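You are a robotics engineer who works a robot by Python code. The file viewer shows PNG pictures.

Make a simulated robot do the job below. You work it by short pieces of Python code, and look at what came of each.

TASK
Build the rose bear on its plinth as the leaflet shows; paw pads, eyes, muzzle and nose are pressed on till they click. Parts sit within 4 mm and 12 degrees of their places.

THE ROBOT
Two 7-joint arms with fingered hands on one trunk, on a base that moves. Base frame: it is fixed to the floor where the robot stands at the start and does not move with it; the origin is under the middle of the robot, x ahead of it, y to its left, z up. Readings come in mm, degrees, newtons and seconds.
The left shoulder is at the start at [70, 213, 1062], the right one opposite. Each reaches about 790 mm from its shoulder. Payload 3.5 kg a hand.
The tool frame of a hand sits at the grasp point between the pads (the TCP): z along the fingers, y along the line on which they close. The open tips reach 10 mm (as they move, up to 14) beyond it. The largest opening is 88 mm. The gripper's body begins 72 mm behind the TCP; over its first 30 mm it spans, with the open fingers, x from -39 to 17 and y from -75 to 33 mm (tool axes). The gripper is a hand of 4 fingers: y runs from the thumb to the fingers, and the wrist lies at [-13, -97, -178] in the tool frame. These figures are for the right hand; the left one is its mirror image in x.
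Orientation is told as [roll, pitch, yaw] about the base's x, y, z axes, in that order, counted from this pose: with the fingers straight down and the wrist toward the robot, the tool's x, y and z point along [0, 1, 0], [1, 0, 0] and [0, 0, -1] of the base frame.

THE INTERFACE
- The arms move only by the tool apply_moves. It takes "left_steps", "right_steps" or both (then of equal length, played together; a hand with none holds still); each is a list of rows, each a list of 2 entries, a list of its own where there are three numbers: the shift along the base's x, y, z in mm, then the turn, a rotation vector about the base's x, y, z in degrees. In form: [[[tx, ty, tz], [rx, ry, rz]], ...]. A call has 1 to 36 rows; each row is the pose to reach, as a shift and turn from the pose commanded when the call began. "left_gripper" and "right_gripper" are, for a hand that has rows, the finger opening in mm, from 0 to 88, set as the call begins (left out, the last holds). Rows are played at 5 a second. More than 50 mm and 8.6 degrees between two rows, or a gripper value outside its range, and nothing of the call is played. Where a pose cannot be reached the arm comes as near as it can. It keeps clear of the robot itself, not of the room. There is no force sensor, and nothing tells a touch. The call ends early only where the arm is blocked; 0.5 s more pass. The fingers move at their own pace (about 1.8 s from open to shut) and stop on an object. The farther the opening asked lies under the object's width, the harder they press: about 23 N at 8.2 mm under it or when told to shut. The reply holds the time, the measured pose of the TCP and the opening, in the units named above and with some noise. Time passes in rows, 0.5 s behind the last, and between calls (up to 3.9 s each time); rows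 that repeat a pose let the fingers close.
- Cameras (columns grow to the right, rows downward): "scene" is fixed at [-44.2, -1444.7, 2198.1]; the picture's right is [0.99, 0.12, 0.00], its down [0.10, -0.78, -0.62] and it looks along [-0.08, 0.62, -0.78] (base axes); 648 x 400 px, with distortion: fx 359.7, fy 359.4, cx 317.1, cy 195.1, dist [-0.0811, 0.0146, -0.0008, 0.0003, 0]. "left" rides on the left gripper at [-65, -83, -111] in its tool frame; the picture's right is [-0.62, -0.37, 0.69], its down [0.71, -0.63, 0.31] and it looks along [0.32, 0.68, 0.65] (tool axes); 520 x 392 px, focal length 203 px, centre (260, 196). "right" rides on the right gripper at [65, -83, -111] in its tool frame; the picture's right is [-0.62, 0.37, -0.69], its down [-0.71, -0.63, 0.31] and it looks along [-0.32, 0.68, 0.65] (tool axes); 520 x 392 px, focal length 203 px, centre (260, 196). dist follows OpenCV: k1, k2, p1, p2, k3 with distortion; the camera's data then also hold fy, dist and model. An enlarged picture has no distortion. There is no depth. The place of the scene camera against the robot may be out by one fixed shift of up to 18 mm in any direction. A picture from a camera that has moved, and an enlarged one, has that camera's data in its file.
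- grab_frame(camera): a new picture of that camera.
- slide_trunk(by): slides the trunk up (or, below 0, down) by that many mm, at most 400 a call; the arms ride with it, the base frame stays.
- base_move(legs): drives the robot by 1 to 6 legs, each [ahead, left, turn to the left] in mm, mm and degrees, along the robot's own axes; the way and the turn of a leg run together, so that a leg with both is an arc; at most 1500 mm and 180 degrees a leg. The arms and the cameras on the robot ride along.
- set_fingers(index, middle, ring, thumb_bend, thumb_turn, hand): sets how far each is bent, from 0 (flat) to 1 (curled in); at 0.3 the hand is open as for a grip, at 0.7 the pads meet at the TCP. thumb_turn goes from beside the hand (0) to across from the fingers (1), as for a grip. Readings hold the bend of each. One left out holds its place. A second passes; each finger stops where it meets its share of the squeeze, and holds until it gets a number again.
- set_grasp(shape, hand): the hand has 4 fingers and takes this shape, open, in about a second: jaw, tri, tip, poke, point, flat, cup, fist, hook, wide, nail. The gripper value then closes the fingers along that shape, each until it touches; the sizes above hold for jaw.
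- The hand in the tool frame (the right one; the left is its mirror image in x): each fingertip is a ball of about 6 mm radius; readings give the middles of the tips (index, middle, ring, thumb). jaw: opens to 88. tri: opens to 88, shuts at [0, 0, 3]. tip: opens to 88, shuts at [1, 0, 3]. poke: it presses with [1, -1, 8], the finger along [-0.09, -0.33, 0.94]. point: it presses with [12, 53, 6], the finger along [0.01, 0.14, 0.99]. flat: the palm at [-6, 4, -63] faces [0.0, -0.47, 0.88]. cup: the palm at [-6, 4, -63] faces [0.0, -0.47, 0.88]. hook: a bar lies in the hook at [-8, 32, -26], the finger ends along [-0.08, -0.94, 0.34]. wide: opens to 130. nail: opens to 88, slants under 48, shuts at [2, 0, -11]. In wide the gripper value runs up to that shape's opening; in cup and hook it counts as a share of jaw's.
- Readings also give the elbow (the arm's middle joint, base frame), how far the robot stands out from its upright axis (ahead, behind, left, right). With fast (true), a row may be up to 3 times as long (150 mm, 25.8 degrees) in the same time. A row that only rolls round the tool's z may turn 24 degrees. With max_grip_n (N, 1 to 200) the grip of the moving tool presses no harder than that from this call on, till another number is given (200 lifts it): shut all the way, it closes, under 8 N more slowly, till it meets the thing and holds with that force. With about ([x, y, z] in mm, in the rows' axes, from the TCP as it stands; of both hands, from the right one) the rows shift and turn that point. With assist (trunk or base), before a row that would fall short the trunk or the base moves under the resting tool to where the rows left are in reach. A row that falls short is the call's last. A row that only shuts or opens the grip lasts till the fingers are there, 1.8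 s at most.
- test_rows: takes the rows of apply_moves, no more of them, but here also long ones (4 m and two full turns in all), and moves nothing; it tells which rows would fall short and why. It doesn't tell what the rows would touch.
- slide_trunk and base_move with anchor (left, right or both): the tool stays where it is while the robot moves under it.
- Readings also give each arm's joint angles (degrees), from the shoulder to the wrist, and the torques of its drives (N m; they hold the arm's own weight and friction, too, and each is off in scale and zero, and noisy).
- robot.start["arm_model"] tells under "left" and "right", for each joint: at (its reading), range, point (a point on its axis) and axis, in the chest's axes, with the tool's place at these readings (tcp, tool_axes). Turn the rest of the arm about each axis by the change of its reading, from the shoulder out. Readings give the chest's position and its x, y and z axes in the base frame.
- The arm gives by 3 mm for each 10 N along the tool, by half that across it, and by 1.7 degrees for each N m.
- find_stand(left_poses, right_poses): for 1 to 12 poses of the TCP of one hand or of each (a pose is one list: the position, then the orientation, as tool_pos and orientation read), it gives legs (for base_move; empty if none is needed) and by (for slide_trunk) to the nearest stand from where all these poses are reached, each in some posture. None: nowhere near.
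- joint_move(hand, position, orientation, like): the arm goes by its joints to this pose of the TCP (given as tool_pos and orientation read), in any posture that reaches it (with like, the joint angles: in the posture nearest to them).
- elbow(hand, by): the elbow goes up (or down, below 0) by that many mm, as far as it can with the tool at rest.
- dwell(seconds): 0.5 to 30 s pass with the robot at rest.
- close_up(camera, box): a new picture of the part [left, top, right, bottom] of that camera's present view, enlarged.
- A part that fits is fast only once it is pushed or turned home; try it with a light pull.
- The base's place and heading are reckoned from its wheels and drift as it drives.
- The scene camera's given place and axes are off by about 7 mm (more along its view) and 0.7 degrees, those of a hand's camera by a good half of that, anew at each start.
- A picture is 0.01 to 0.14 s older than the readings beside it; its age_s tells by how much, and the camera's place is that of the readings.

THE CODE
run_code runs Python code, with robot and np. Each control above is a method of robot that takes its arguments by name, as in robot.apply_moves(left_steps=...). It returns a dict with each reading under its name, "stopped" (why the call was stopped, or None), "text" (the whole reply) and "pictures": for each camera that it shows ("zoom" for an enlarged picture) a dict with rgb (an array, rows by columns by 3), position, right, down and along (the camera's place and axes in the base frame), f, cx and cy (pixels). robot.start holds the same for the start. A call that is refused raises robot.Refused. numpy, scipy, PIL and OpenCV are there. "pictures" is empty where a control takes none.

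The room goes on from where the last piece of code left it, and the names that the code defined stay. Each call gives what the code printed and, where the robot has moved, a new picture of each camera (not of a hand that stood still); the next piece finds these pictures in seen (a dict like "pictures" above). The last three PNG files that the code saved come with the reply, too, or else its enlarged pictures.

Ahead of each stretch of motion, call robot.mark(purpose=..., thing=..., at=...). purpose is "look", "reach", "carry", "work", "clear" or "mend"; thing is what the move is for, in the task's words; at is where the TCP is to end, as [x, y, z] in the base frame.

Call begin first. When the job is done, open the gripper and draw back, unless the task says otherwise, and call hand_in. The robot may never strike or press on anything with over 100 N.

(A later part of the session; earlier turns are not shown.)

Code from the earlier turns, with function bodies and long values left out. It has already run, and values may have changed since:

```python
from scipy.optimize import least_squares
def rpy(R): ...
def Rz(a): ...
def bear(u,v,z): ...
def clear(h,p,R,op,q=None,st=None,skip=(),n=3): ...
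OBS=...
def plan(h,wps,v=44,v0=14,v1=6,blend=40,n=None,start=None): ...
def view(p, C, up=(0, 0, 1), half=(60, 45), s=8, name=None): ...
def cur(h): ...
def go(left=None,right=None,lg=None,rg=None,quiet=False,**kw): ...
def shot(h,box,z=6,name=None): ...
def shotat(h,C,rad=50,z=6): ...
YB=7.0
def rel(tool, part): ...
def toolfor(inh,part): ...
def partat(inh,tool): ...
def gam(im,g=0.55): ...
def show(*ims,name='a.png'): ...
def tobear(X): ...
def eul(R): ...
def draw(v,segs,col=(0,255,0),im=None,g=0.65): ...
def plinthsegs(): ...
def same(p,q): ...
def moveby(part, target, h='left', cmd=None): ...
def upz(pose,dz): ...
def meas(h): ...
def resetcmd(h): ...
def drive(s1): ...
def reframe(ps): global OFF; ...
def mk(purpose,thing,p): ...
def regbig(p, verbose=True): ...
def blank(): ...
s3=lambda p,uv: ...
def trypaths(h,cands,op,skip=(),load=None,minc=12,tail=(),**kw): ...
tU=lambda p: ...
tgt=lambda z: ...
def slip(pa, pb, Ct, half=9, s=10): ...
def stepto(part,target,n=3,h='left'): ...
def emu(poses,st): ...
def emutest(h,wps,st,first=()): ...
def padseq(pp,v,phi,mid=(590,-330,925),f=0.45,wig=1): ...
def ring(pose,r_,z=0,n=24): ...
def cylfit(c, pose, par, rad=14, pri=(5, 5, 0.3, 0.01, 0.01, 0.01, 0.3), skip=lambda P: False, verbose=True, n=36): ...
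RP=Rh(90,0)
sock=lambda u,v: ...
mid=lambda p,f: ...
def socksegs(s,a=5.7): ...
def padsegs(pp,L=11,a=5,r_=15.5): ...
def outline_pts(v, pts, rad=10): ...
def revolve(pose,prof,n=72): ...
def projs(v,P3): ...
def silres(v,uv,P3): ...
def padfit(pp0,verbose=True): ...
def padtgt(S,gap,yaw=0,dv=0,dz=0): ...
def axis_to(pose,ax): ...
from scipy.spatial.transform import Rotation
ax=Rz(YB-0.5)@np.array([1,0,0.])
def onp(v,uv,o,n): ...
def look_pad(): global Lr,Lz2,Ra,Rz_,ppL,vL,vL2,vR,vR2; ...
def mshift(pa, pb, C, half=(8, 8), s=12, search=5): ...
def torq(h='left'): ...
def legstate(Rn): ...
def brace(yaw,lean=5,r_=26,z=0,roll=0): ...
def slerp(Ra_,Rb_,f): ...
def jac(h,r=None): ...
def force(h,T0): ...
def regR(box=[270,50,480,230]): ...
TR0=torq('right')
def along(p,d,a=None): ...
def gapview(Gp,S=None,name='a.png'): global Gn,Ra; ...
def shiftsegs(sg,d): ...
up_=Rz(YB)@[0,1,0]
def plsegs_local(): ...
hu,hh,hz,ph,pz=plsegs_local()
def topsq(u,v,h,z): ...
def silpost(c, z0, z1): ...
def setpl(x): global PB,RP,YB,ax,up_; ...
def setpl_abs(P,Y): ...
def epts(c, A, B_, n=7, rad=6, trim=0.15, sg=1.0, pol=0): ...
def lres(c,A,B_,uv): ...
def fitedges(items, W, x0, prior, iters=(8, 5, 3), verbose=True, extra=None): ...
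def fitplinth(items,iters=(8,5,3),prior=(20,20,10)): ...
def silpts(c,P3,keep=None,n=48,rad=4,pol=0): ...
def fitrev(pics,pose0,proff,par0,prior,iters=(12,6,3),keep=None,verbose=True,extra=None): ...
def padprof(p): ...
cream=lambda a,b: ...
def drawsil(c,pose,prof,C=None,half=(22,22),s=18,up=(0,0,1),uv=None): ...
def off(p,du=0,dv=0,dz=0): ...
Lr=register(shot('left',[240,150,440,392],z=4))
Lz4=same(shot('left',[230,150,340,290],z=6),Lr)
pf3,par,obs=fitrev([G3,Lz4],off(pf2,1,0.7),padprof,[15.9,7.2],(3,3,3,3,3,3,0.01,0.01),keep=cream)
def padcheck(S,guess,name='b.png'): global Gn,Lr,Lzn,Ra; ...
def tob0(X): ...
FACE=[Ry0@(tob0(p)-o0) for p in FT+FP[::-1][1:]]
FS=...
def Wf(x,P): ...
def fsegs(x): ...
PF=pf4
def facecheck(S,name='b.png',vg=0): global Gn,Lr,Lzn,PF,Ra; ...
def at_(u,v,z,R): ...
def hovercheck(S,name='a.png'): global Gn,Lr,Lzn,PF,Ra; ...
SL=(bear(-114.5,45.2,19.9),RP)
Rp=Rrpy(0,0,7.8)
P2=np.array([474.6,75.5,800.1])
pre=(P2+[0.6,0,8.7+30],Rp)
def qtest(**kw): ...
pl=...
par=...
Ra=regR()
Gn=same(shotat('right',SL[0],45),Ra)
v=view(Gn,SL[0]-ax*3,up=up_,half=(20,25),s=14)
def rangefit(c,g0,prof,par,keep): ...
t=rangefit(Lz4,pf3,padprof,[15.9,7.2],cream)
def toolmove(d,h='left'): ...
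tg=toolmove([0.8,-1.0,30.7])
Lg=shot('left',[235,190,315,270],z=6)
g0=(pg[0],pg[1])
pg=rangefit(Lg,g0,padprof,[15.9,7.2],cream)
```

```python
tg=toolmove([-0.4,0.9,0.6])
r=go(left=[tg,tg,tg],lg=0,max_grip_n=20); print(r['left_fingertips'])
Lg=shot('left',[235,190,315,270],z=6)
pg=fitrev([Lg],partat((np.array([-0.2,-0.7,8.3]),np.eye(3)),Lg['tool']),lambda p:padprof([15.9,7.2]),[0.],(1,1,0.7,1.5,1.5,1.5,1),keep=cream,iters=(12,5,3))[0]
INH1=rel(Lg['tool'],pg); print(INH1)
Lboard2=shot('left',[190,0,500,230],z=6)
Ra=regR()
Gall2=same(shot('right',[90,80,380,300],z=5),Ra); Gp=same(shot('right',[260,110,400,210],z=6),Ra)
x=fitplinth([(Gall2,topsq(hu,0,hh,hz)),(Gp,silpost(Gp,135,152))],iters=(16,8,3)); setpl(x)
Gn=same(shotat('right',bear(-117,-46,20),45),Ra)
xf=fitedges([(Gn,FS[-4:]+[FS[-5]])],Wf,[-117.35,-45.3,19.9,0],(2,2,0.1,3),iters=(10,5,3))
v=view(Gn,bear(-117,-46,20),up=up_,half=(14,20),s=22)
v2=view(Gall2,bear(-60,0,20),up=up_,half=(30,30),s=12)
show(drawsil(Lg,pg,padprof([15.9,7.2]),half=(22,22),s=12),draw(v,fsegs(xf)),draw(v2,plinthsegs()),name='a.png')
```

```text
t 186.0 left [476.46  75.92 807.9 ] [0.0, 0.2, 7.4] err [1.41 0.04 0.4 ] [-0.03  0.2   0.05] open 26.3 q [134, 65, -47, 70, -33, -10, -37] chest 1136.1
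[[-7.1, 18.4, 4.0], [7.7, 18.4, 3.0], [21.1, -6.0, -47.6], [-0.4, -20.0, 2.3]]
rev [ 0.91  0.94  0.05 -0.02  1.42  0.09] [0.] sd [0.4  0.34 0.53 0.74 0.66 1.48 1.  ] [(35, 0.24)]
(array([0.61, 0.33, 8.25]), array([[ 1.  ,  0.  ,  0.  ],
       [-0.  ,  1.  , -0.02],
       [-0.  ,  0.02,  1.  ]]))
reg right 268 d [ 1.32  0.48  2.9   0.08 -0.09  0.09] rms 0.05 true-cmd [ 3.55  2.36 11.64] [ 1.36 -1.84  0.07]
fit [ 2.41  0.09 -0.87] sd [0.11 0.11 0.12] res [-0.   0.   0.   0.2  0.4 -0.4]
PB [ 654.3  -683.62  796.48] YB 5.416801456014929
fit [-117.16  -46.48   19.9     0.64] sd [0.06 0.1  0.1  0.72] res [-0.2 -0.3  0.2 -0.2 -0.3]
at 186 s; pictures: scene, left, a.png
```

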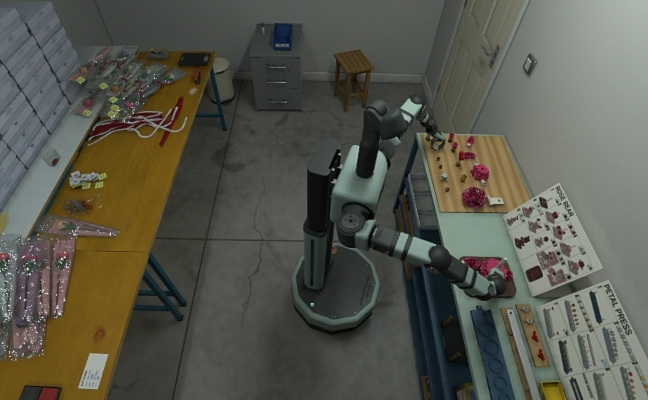

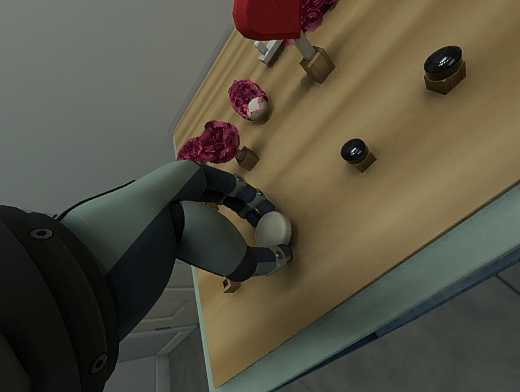

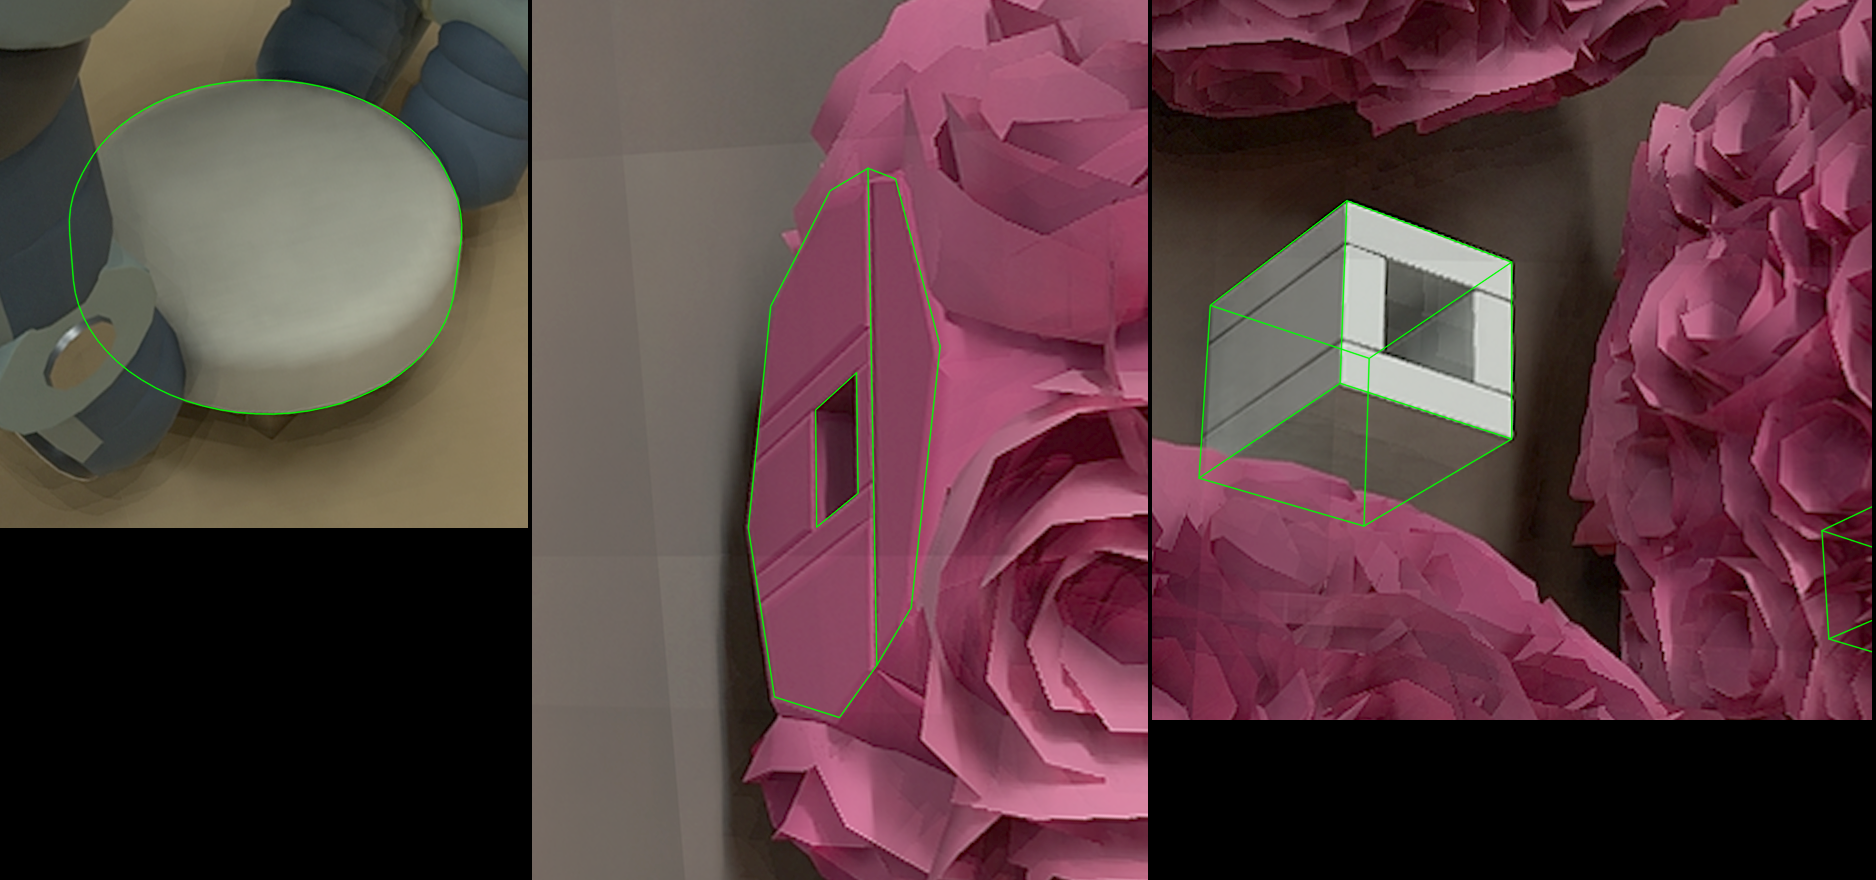

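```python
SR=(bear(xf[0],xf[1],xf[2]),Rz(0.3)@RP)
print(eul(RP),rpy(RP))
hov=toolfor(INH1,(SR[0]-ax*16,SR[1])); print(tobear(hov[0]),rpy(hov[1]))
cl=cur('left')
OBS.pop('pad2',None)
for mx,my,mz,f in [(540,-300,945,0.42),(560,-300,945,0.42),(590,-330,925,0.45),(560,-330,930,0.4)]:
    wps=[upz(cl,16),upz(cl,85),(np.array([mx,my,mz]),slerp(cl[1],hov[1],f)),off(hov,-50,90,22),off(hov,-25,0,0),hov]
    p_=plan('left',wps,v=44,v0=6,v1=5,blend=45)
    cs=[clear('left',p,R,26,n=1)[0] for p,R in p_]
    ok=qtest(left=p_); print(mx,my,mz,f,len(p_),min(cs[3:]),ok)
    if ok[0] and min(cs[3:])[0]>8: pl=p_; break
for p,R in pl[:4]+pl[-8:]: print(np.round(tobear(p),1),np.round(rpy(R)),clear('left',p,R,26,n=2))
blank()
```

```text
[180. -90.   0.] [ 90.    -0.   -84.58]
[-141.4   -45.99   19.32] [ 89.83   0.09 -85.69]
540 -300 945 0.42 27 (9.1, 'plinth', 0) (True, 'test: every row is in reach')
[-106.8  773.    16.8] [0. 0. 8.] [(18.3, 'board', 18), (23.8, 'table', 18)]
[-106.8  773.    32.8] [0. 0. 8.] [(34.3, 'board', 18), (39.8, 'table', 18)]
[-106.7  772.9   65.5] [ 0. -0.  8.] [(52.7, 'ear2', 1), (58.4, 'ear1', 7)]
[-105.6  757.4   94.6] [ 1. -1.  7.] [(66.6, 'ear2', 7), (78.6, 'ear1', 7)]
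[-166.   121.7   65.2] [ 80.  -8. -76.] [(36.2, 'pad1', 0), (60.3, 'legL', 0)]
[-178.3   84.3   53.7] [ 85.  -5. -81.] [(43.8, 'pad1', 0), (49.1, 'legL', 0)]
[-185.2   46.3   42.6] [ 89.  -1. -84.] [(50.0, 'table', 0), (50.9, 'pad1', 18)]
[-181.1    7.1   32.3] [ 90.   0. -86.] [(39.2, 'table', 0), (46.4, 'pad1', 18)]
[-170.4  -31.7   22.8] [ 90.   0. -86.] [(28.1, 'table', 0), (32.7, 'plinth', 0)]
[-157.6  -45.7   19.4] [ 90.   0. -86.] [(20.0, 'plinth', 0), (24.0, 'table', 1)]
[-146.2  -46.    19.3] [ 90.   0. -86.] [(11.5, 'plinth', 0), (16.2, 'legR', 18)]
[-141.4  -46.    19.3] [ 90.   0. -86.] [(9.1, 'plinth', 0), (12.1, 'legR', 18)]
at 186 s; pictures: scene, a.png
```

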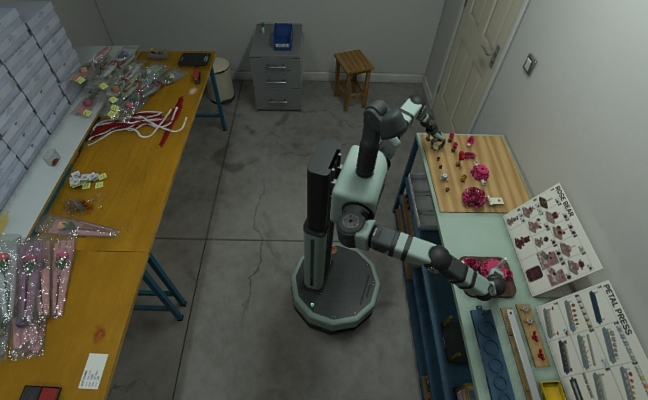

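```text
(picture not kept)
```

```python
mk('carry','paw pad',hov[0])
r=go(left=pl); print(r['left_fingertips'])
hovercheck(SR)
xf=fitedges([(Gn,FS[-4:]+[FS[-5]])],Wf,xf,(2,2,0.1,3),iters=(6,4,3))
v=view(Gn,SR[0]-ax*8,up=up_,half=(20,22),s=22); v2=view(Lzn,SR[0]-ax*8,half=(25,22),s=20)
sg=fsegs(xf)+ring(PF,2.5,6.4,12)+ring(PF,15.9,0,36)
show(draw(v,sg),draw(v2,sg),name='a.png'); print(rel(Lr['tool'],PF)[0])
```

```text
t 192.6 left [ 519.93 -744.86  815.7 ] [89.6, 0.1, -86.3] err [ 2.07 -2.11 -0.1 ] [-0.    0.23 -0.16] open 22.8 q [85, -23, 25, 77, 1, 82, -116] chest 1137.2
[[-7.1, 18.4, 4.0], [8.2, 16.2, 2.6], [21.4, -4.1, -55.1], [-0.2, -18.8, 1.5]]
reg right 265 d [ 1.52  1.08  3.45  0.1  -0.13  0.06] rms 0.05 true-cmd [ 3.53  1.88 11.54] [ 1.52 -1.87  0.21]
no matches
rev [-0.14  0.19 -0.55  0.49  1.18 -0.25] [15.9  7.2] sd [0.04 0.14 0.15 3.23 0.34 0.31 0.01 0.01] [(33, 0.35), (18, 1.84)]
R [  8.6   0.1 -26.6] hand says [-132.12  -47.71   19.47] pad [-132.23  -47.51   18.93] [-0.1 -1.4] tip [-123.54  -47.52   18.71]
fit [-117.21  -46.48   19.9     0.42] sd [0.06 0.11 0.1  0.71] res [-0.9 -0.5  0.2 -0.7 -0.3]
[0.06 0.13 8.13]
at 193 s; pictures: scene, left, a.png
```

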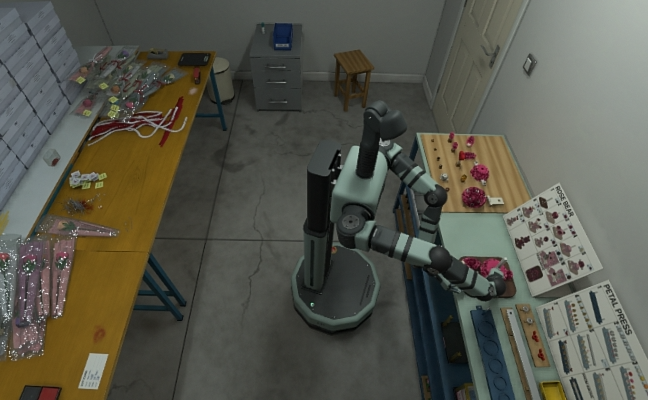

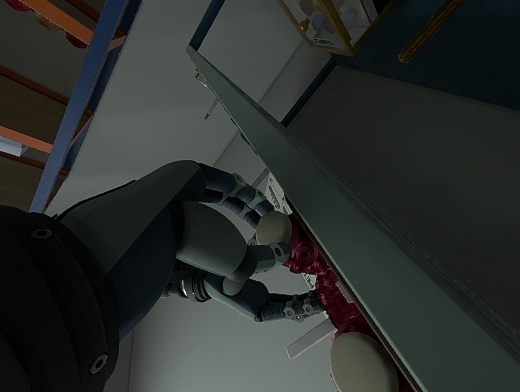

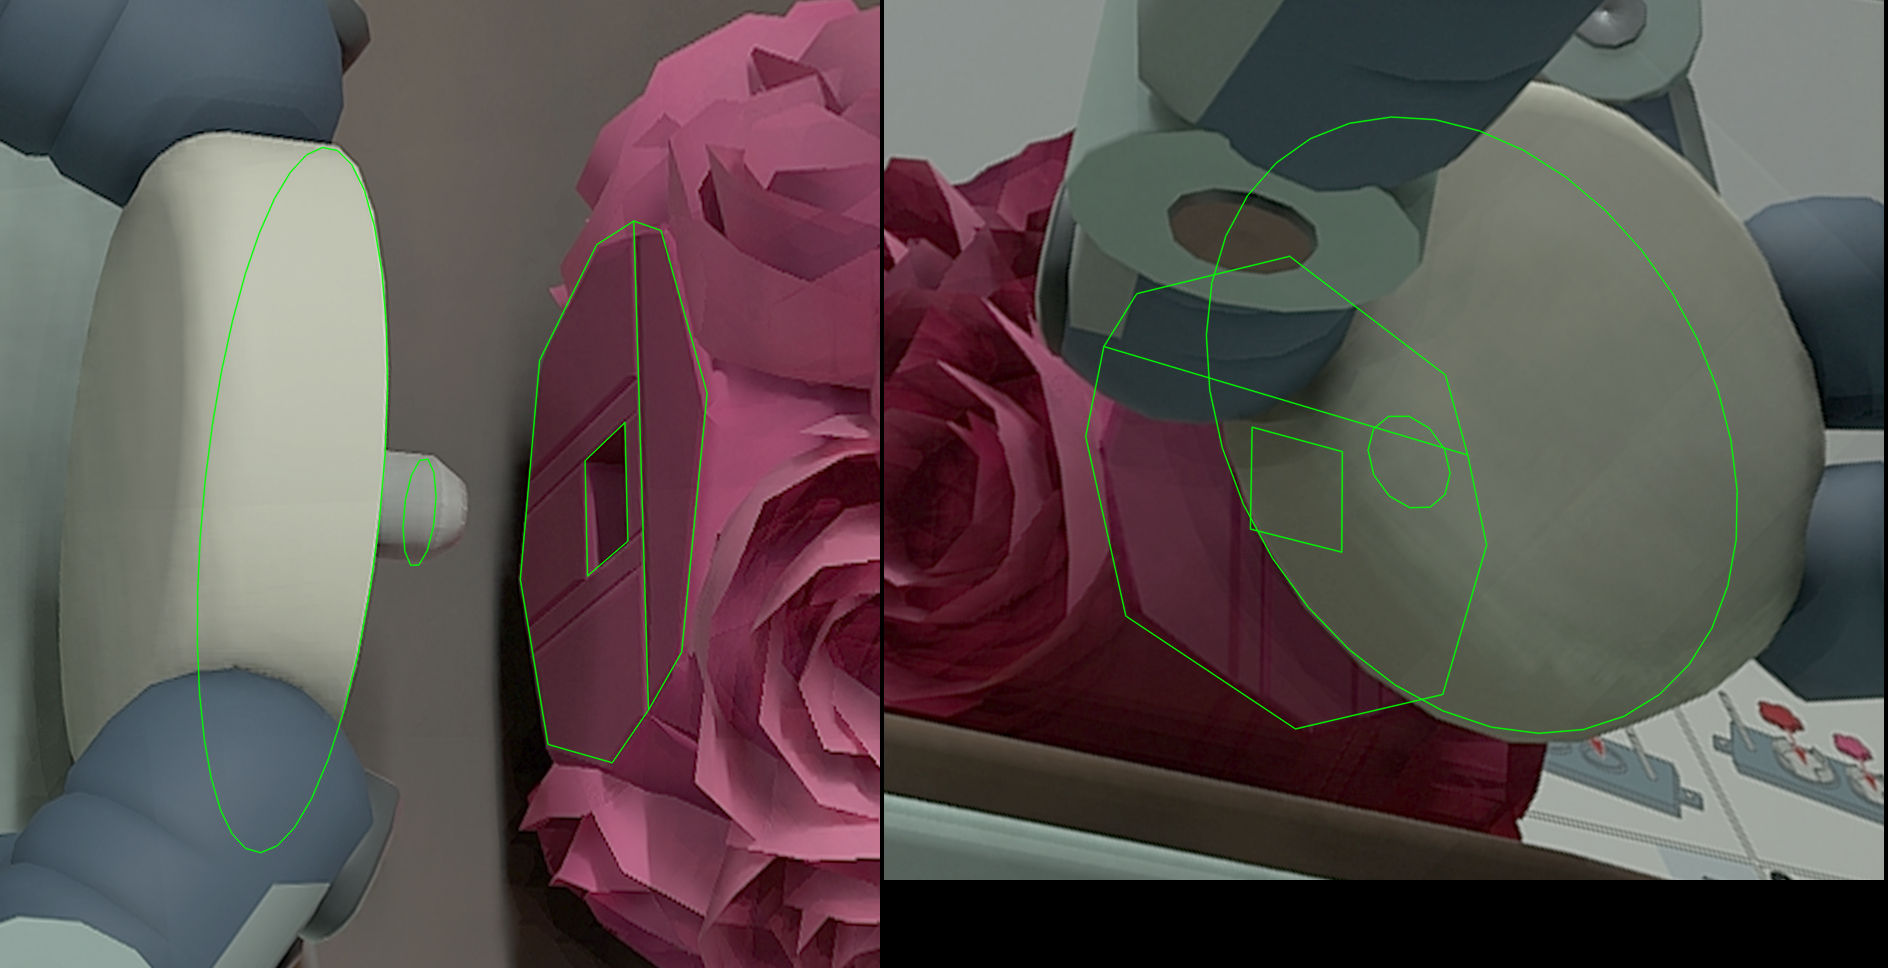

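```python
def movecam(c,t=(0,0,0),rv=(0,0,0)):
    q=dict(c); R=Rotation.from_rotvec(np.radians(rv)).as_matrix(); t=np.array(t,float)
    for k in ('right','down','along'): q[k]=R@c[k]
    q['position']=c['position']+t
    if 'tool' in c: q['tool']=(q['position']+R@(c['tool'][0]-c['position']),R@c['tool'][1])
    return q
def regworld(items,prior=(1,1,1,.15,.15,.15),iters=(14,7,3),verbose=True):
    # items: (pic, world segs) of one camera at one time; returns a function that corrects such pictures
    x=np.zeros(6)
    for rad in iters:
        obs=[]
        for c,sg in items:
            q=movecam(c,x[:3],x[3:])
            for A,B_ in sg:
                uv=epts(q,A,B_,rad=rad)
                if len(uv): obs.append((c,A,B_,uv))
            c['_sm']=q.get('_sm'); c['_smid']=q.get('_smid')
        def res(x): return np.r_[np.concatenate([lres(movecam(c,x[:3],x[3:]),A,B_,uv)/np.sqrt(len(uv))*1.5 for c,A,B_,uv in obs]),x/np.array(prior,float)]
        s=least_squares(res,x,loss='soft_l1',f_scale=0.6); x=s.x
    if verbose: print('cam',np.round(x,2),'res',np.round([np.median(lres(movecam(c,x[:3],x[3:]),A,B_,uv)) for c,A,B_,uv in obs],1))
    return lambda c: movecam(c,x[:3],x[3:])
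def Wsegs(sg): return [(bear(*a),bear(*b)) for a,b in sg]
def left_by_foot(xf):
    global Lr,Lzn
    L0_=shot('left',[230,150,360,392],z=6)
    fsg=[(Wf(xf,FACE[i]),Wf(xf,FACE[j])) for i,j in ((8,9),(7,8))]
    f_=regworld([(L0_,fsg+Wsegs(silpost(L0_,90,150)))])
    Lr=Lzn=f_(L0_)
left_by_foot(xf)
def pegprof(p): return [(2.5,5),(2.5,6.4),(1.0,8.4)]
PF,par,obs=fitrev([Gn,Lzn],PF,padprof,[15.9,7.2],(3,3,3,3,3,3,0.01,0.01),keep=cream,iters=(10,5,3))
print('pad',tobear(PF[0]),np.round(np.degrees(Rz(-YB)@PF[1][:,2])[1:],1),'tip',tobear(PF[0]+8.4*PF[1][:,2]),rel(Lr['tool'],PF)[0])
v=view(Gn,SR[0]-ax*8,up=up_,half=(20,22),s=22); v2=view(Lzn,SR[0]-ax*8,half=(25,22),s=20)
sg=fsegs(xf)+ring(PF,2.5,6.4,12)+ring(PF,15.9,0,36)
show(draw(v,sg),draw(v2,sg),name='a.png')
```

```text
cam [ 0.8   0.16  0.08  0.02  0.02 -0.02] res [ 0.  -0.4  0.5 -0.5]
rev [ 0.12  0.24 -0.67 -0.04  0.14  0.08] [15.9  7.2] sd [0.04 0.09 0.07 2.67 0.3  0.29 0.01 0.01] [(33, 0.32), (28, 0.41)]
pad [-132.09  -47.28   18.26] [-0.  -1.6] tip [-123.69  -47.28   18.03] [-0.63 -0.07  7.48]
at 193 s; pictures: a.png
```

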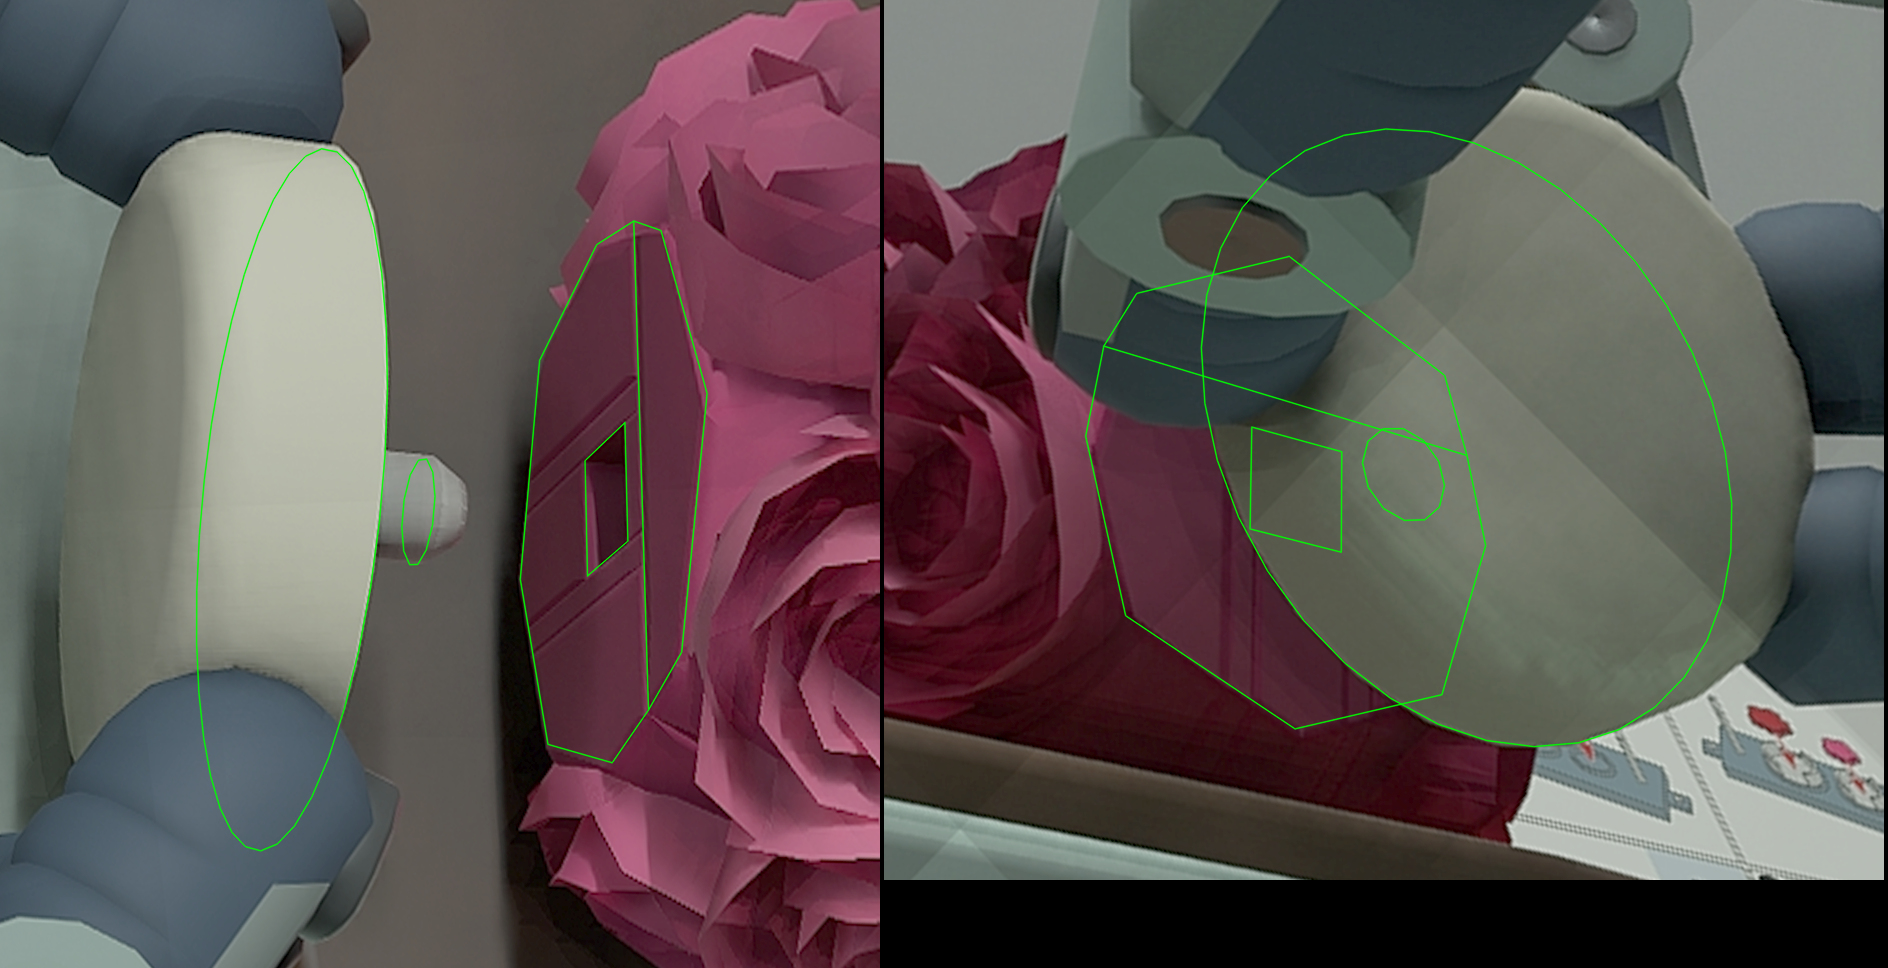

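```python
INH1=rel(Lr['tool'],PF)
pn=off(PF,0,0.25,0.15)
Rt=slerp(PF[1],axis_to(PF,Rz(0.4)@ax),0.7)
cs=[moveby(pn,(SR[0]-ax*g,Rt)) for g in (12,9,5.5,2)]
mk('work','paw pad',cs[-1][0])
r=go(left=cs)
T0=torq('left')
def facecheck2(S,name='b.png',g=1):
    global Ra,Gn,PF,Lzn
    Ra=regR(); Gn=same(shotat('right',S[0],45),Ra)
    Lzn=shot('left',[230,150,360,392],z=6)
    print('L',force('left',T0),'R',force('right',TR0),'meas',tobear(meas('left')[0]),'cmd',tobear(cur('left')[0]))
    print('in hand',rel(Lzn['tool'],fitrev([Lzn],partat(INH1,Lzn['tool']),lambda p:padprof([15.9,7.2]),[0.],(2,.3,2,1,1,1,1),keep=cream,iters=(12,5,3),verbose=False)[0])[0])
    PF,par,obs=fitrev([Gn],(S[0]-ax*g,PF[1]),padprof,[15.9,7.2],(3,3,0.1,2,2,2,0.01,0.01),keep=cream,iters=(24,8,3),verbose=False)
    print('pad',tobear(PF[0]),np.round(np.degrees(Rz(-YB)@PF[1][:,2])[1:],1))
    v=view(Gn,S[0]-ax*3,up=up_,half=(22,26),s=18)
    show(np.asarray(gam(v['rgb'],0.7)),draw(v,fsegs(xf)),name=name)
    print('plinth',mshift(Gall2,same(shotat('right',bear(hu,0,hz),30),Ra),bear(hu,0,hz),half=(10,10)))
facecheck2(SR,g=2)
```

```text
t 193.8 left [ 530.41 -741.68  816.2 ] [90.9, 0.2, -86.1] err [-0.26 -0.65 -0.91] [ 0.09  0.02 -0.26] open 22.9 q [85, -23, 23, 75, 1, 81, -115] chest 1137.2
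reg right 266 d [ 1.56  1.09  3.37  0.14 -0.14  0.08] rms 0.04 true-cmd [ 3.58  1.96 11.24] [ 1.44 -1.8   0.17]
L [0. 0. 0.] R [  6.5  -0.4 -24.9] meas [-128.81  -46.1    19.72] cmd [-128.5   -45.48   20.63]
in hand [-0.49 -0.07  7.38]
pad [-120.38  -45.18   19.9 ] [ 0.4 -0.1]
plinth [ 0.03 -0.01  0.97]
at 194 s; pictures: scene, left, b.png
```

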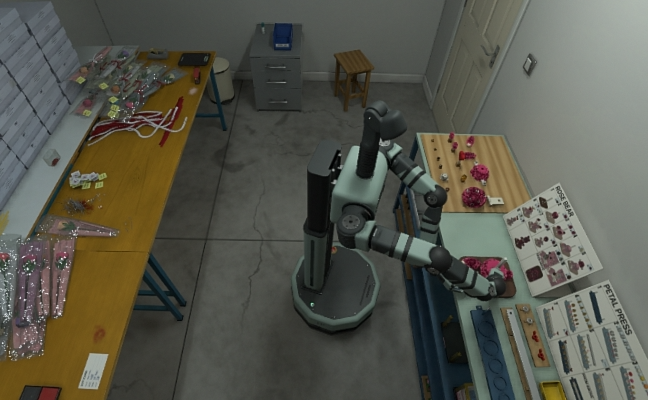

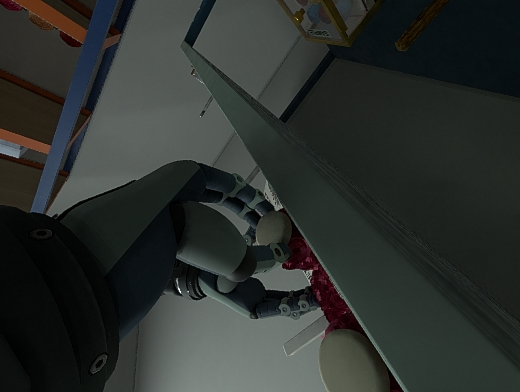

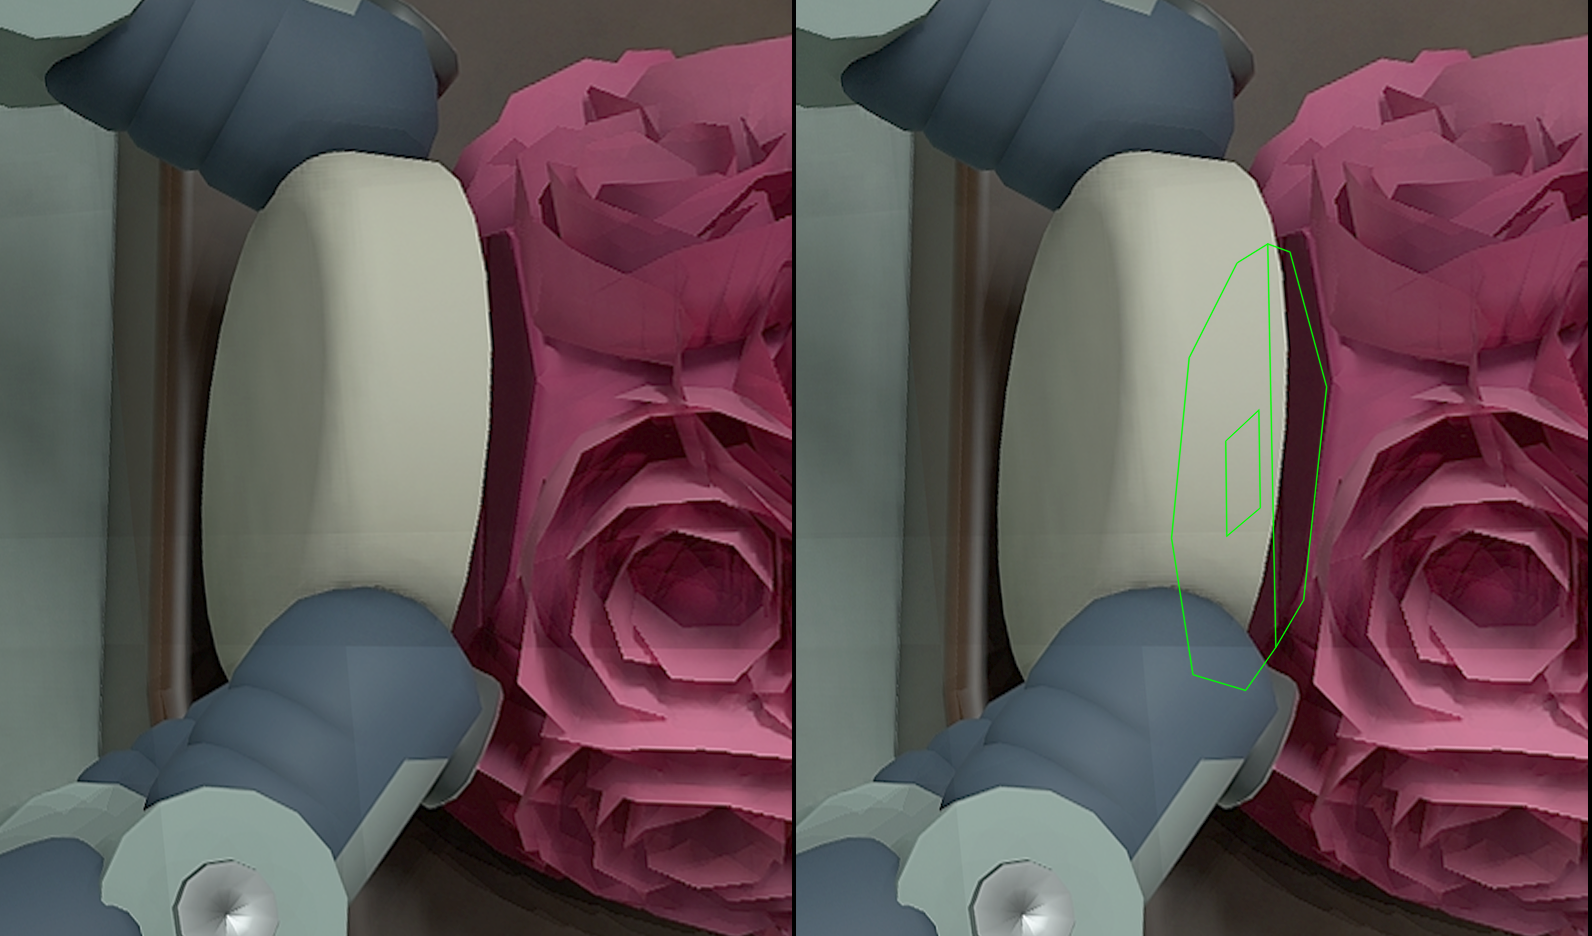

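```python
cl=cur('left'); CLfree=cl
mk('work','paw pad',off(cl,10.5,-0.5)[0])
r=go(left=[off(cl,d,-0.5) for d in (3,5.5,8,10.5)]); print(r['left_fingertips'])
facecheck2(SR,g=-0.5)
```

```text
t 194.8 left [ 534.62 -743.45  816.6 ] [90.8, 0.3, -86.3] err [-6.54 -2.91 -0.51] [ 0.18  0.13 -0.46] open 23.4 q [85, -23, 23, 74, 1, 80, -114] chest 1137.0
[[-7.6, 17.4, 3.1], [8.4, 17.7, 1.9], [21.4, -4.1, -55.1], [0.2, -18.8, 1.8]]
reg right 269 d [ 2.03  0.38  2.9   0.06 -0.04  0.11] rms 0.04 true-cmd [ 2.79  1.27 11.59] [ 1.42 -1.88  0.06]
L [9.5 2.1 0.5] R [  8.    0.3 -26.2] meas [-124.79  -48.26   20.12] cmd [-118.    -45.98   20.63]
in hand [-0.01 -0.04  7.41]
pad [-117.01  -46.81   19.9 ] [ 0.6 -0.2]
plinth [0.2  0.11 0.97]
at 195 s; pictures: scene, left, b.png
```

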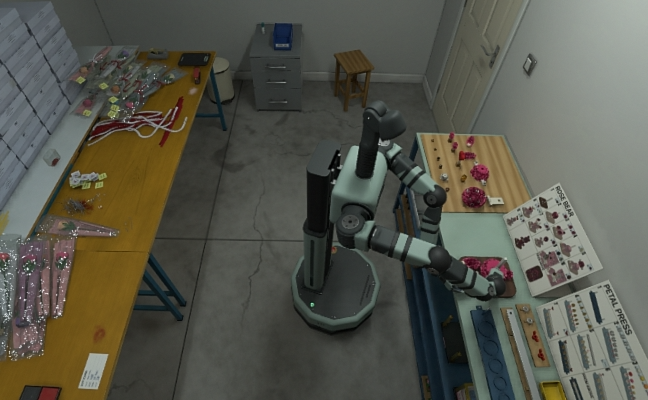

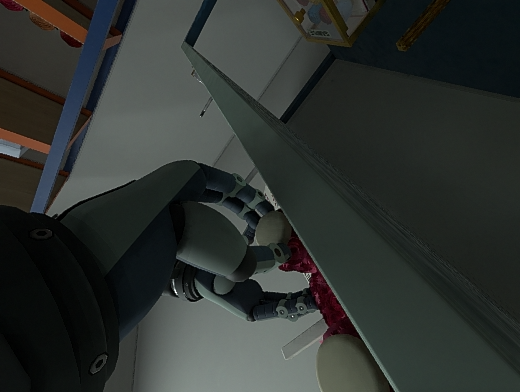

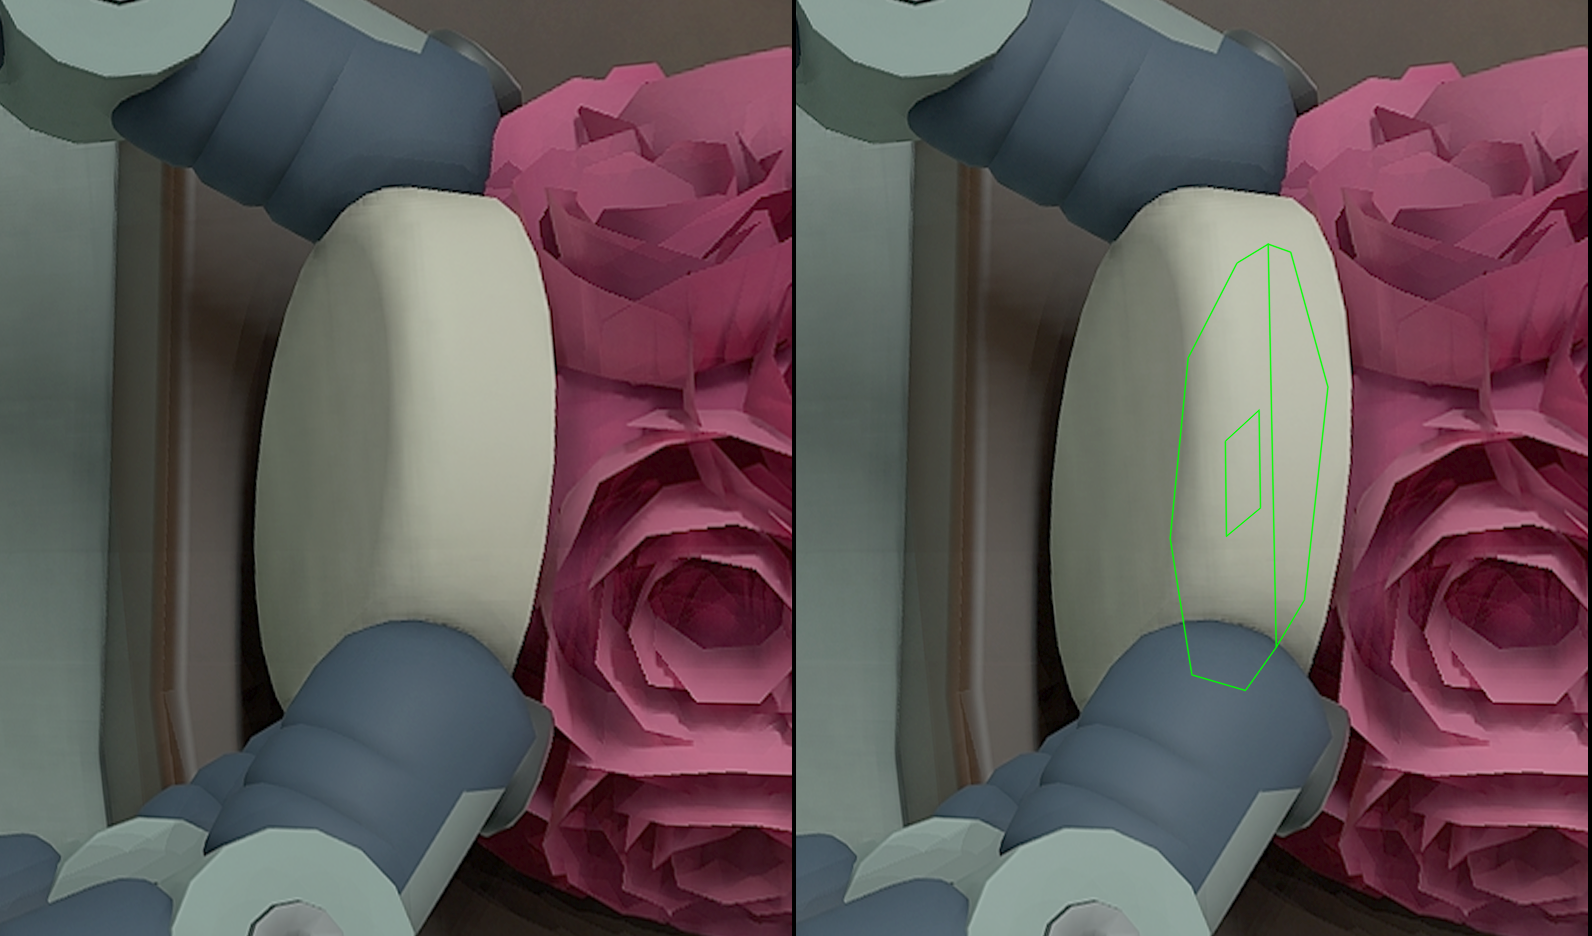

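```python
Gpre=Gn
mk('work','paw pad (light pull)',off(CLfree,1.3)[0])
r=go(left=[off(CLfree,7,-0.5),off(CLfree,3.5,-0.5),off(CLfree,1.3,-0.5)]); print(r['left_fingertips'])
facecheck2(SR,g=1)
```

```text
t 195.7 left [ 533.41 -741.46  816.3 ] [91.0, 0.3, -86.2] err [ 1.4  -0.05 -0.81] [ 0.19 -0.07 -0.36] open 22.8 q [85, -23, 23, 74, 1, 81, -114] chest 1136.7
[[-7.0, 18.0, 2.6], [7.5, 17.6, 3.1], [21.4, -4.1, -55.1], [0.2, -18.8, 1.8]]
reg right 266 d [ 1.86 -0.02  3.29  0.02 -0.14  0.08] rms 0.05 true-cmd [ 4.28  2.46 11.59] [ 1.55 -1.9   0.18]
L [-0.7  2.3  1. ] R [  6.5  -0.7 -25.6] meas [-125.81  -46.16   19.82] cmd [-127.2   -45.98   20.63]
in hand [-0.31 -0.08  7.35]
pad [-118.42  -45.7    19.9 ] [-0.   0.1]
plinth [0.06 0.   0.98]
at 196 s; pictures: scene, b.png
```

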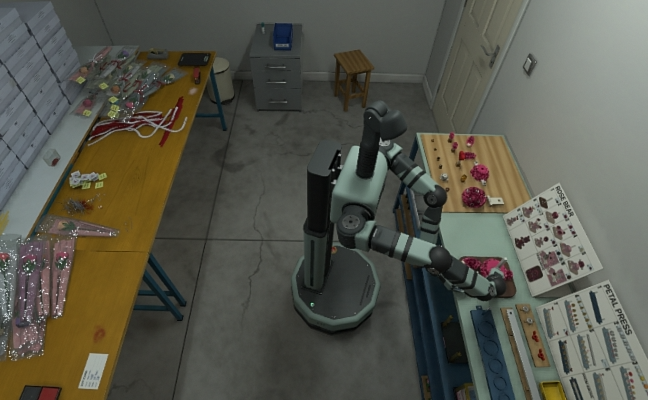

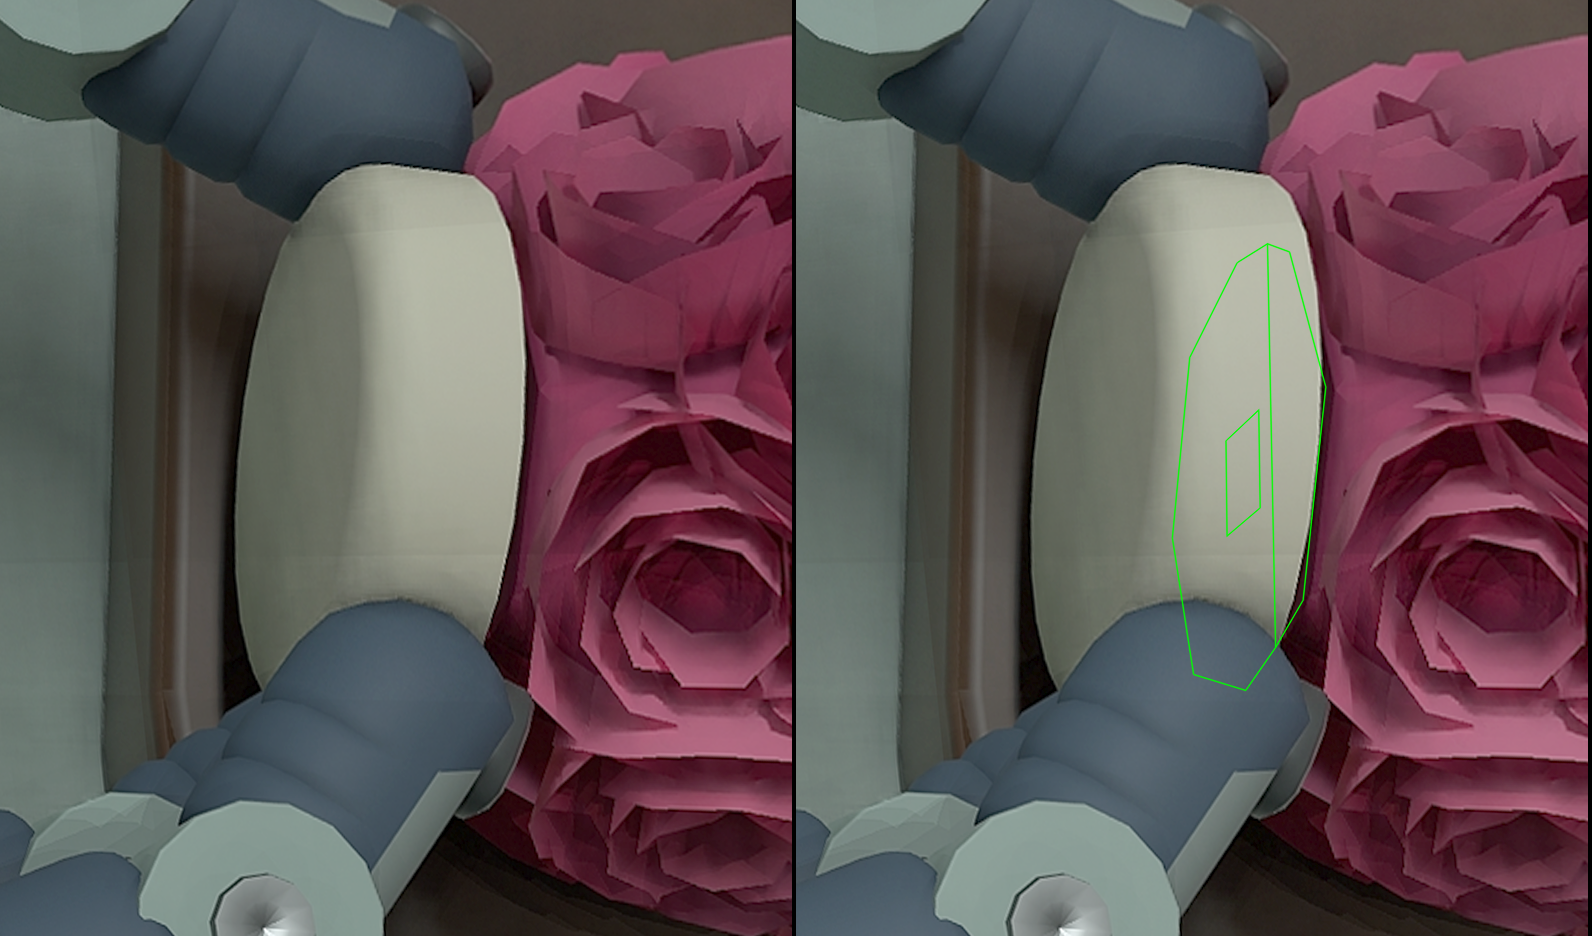

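```python
cl=cur('left'); c=cur('right')
mk('mend','paw pad',off(cl,0)[0])
r=go(left=[off(cl,d) for d in (-6,-14,-19,-13,-7,-3,0)])
print(tobear(meas('left')[0]))
cl=cur('left')
facecheck2(SR,g=2)
```

```text
t 197.5 left [ 533.11 -741.86  816.7 ] [91.0, 0.3, -86.1] err [ 1.1  -0.45 -0.41] [ 0.19 -0.07 -0.26] open 22.8 q [85, -23, 23, 74, 2, 81, -114] chest 1136.7
[-126.14  -46.53   20.22]
reg right 256 d [ 1.77 -0.06  3.29  0.03 -0.15  0.06] rms 0.04 true-cmd [ 3.96  2.1  11.49] [ 1.5  -1.88  0.15]
L [-1.1  0.3  0.8] R [  6.3  -0.3 -25.2] meas [-126.14  -46.53   20.22] cmd [-127.2   -45.98   20.63]
in hand [-0.32 -0.08  7.42]
pad [-118.46  -45.69   19.9 ] [0.2 0.1]
plinth [0.06 0.01 0.98]
at 197 s; pictures: scene, b.png
```

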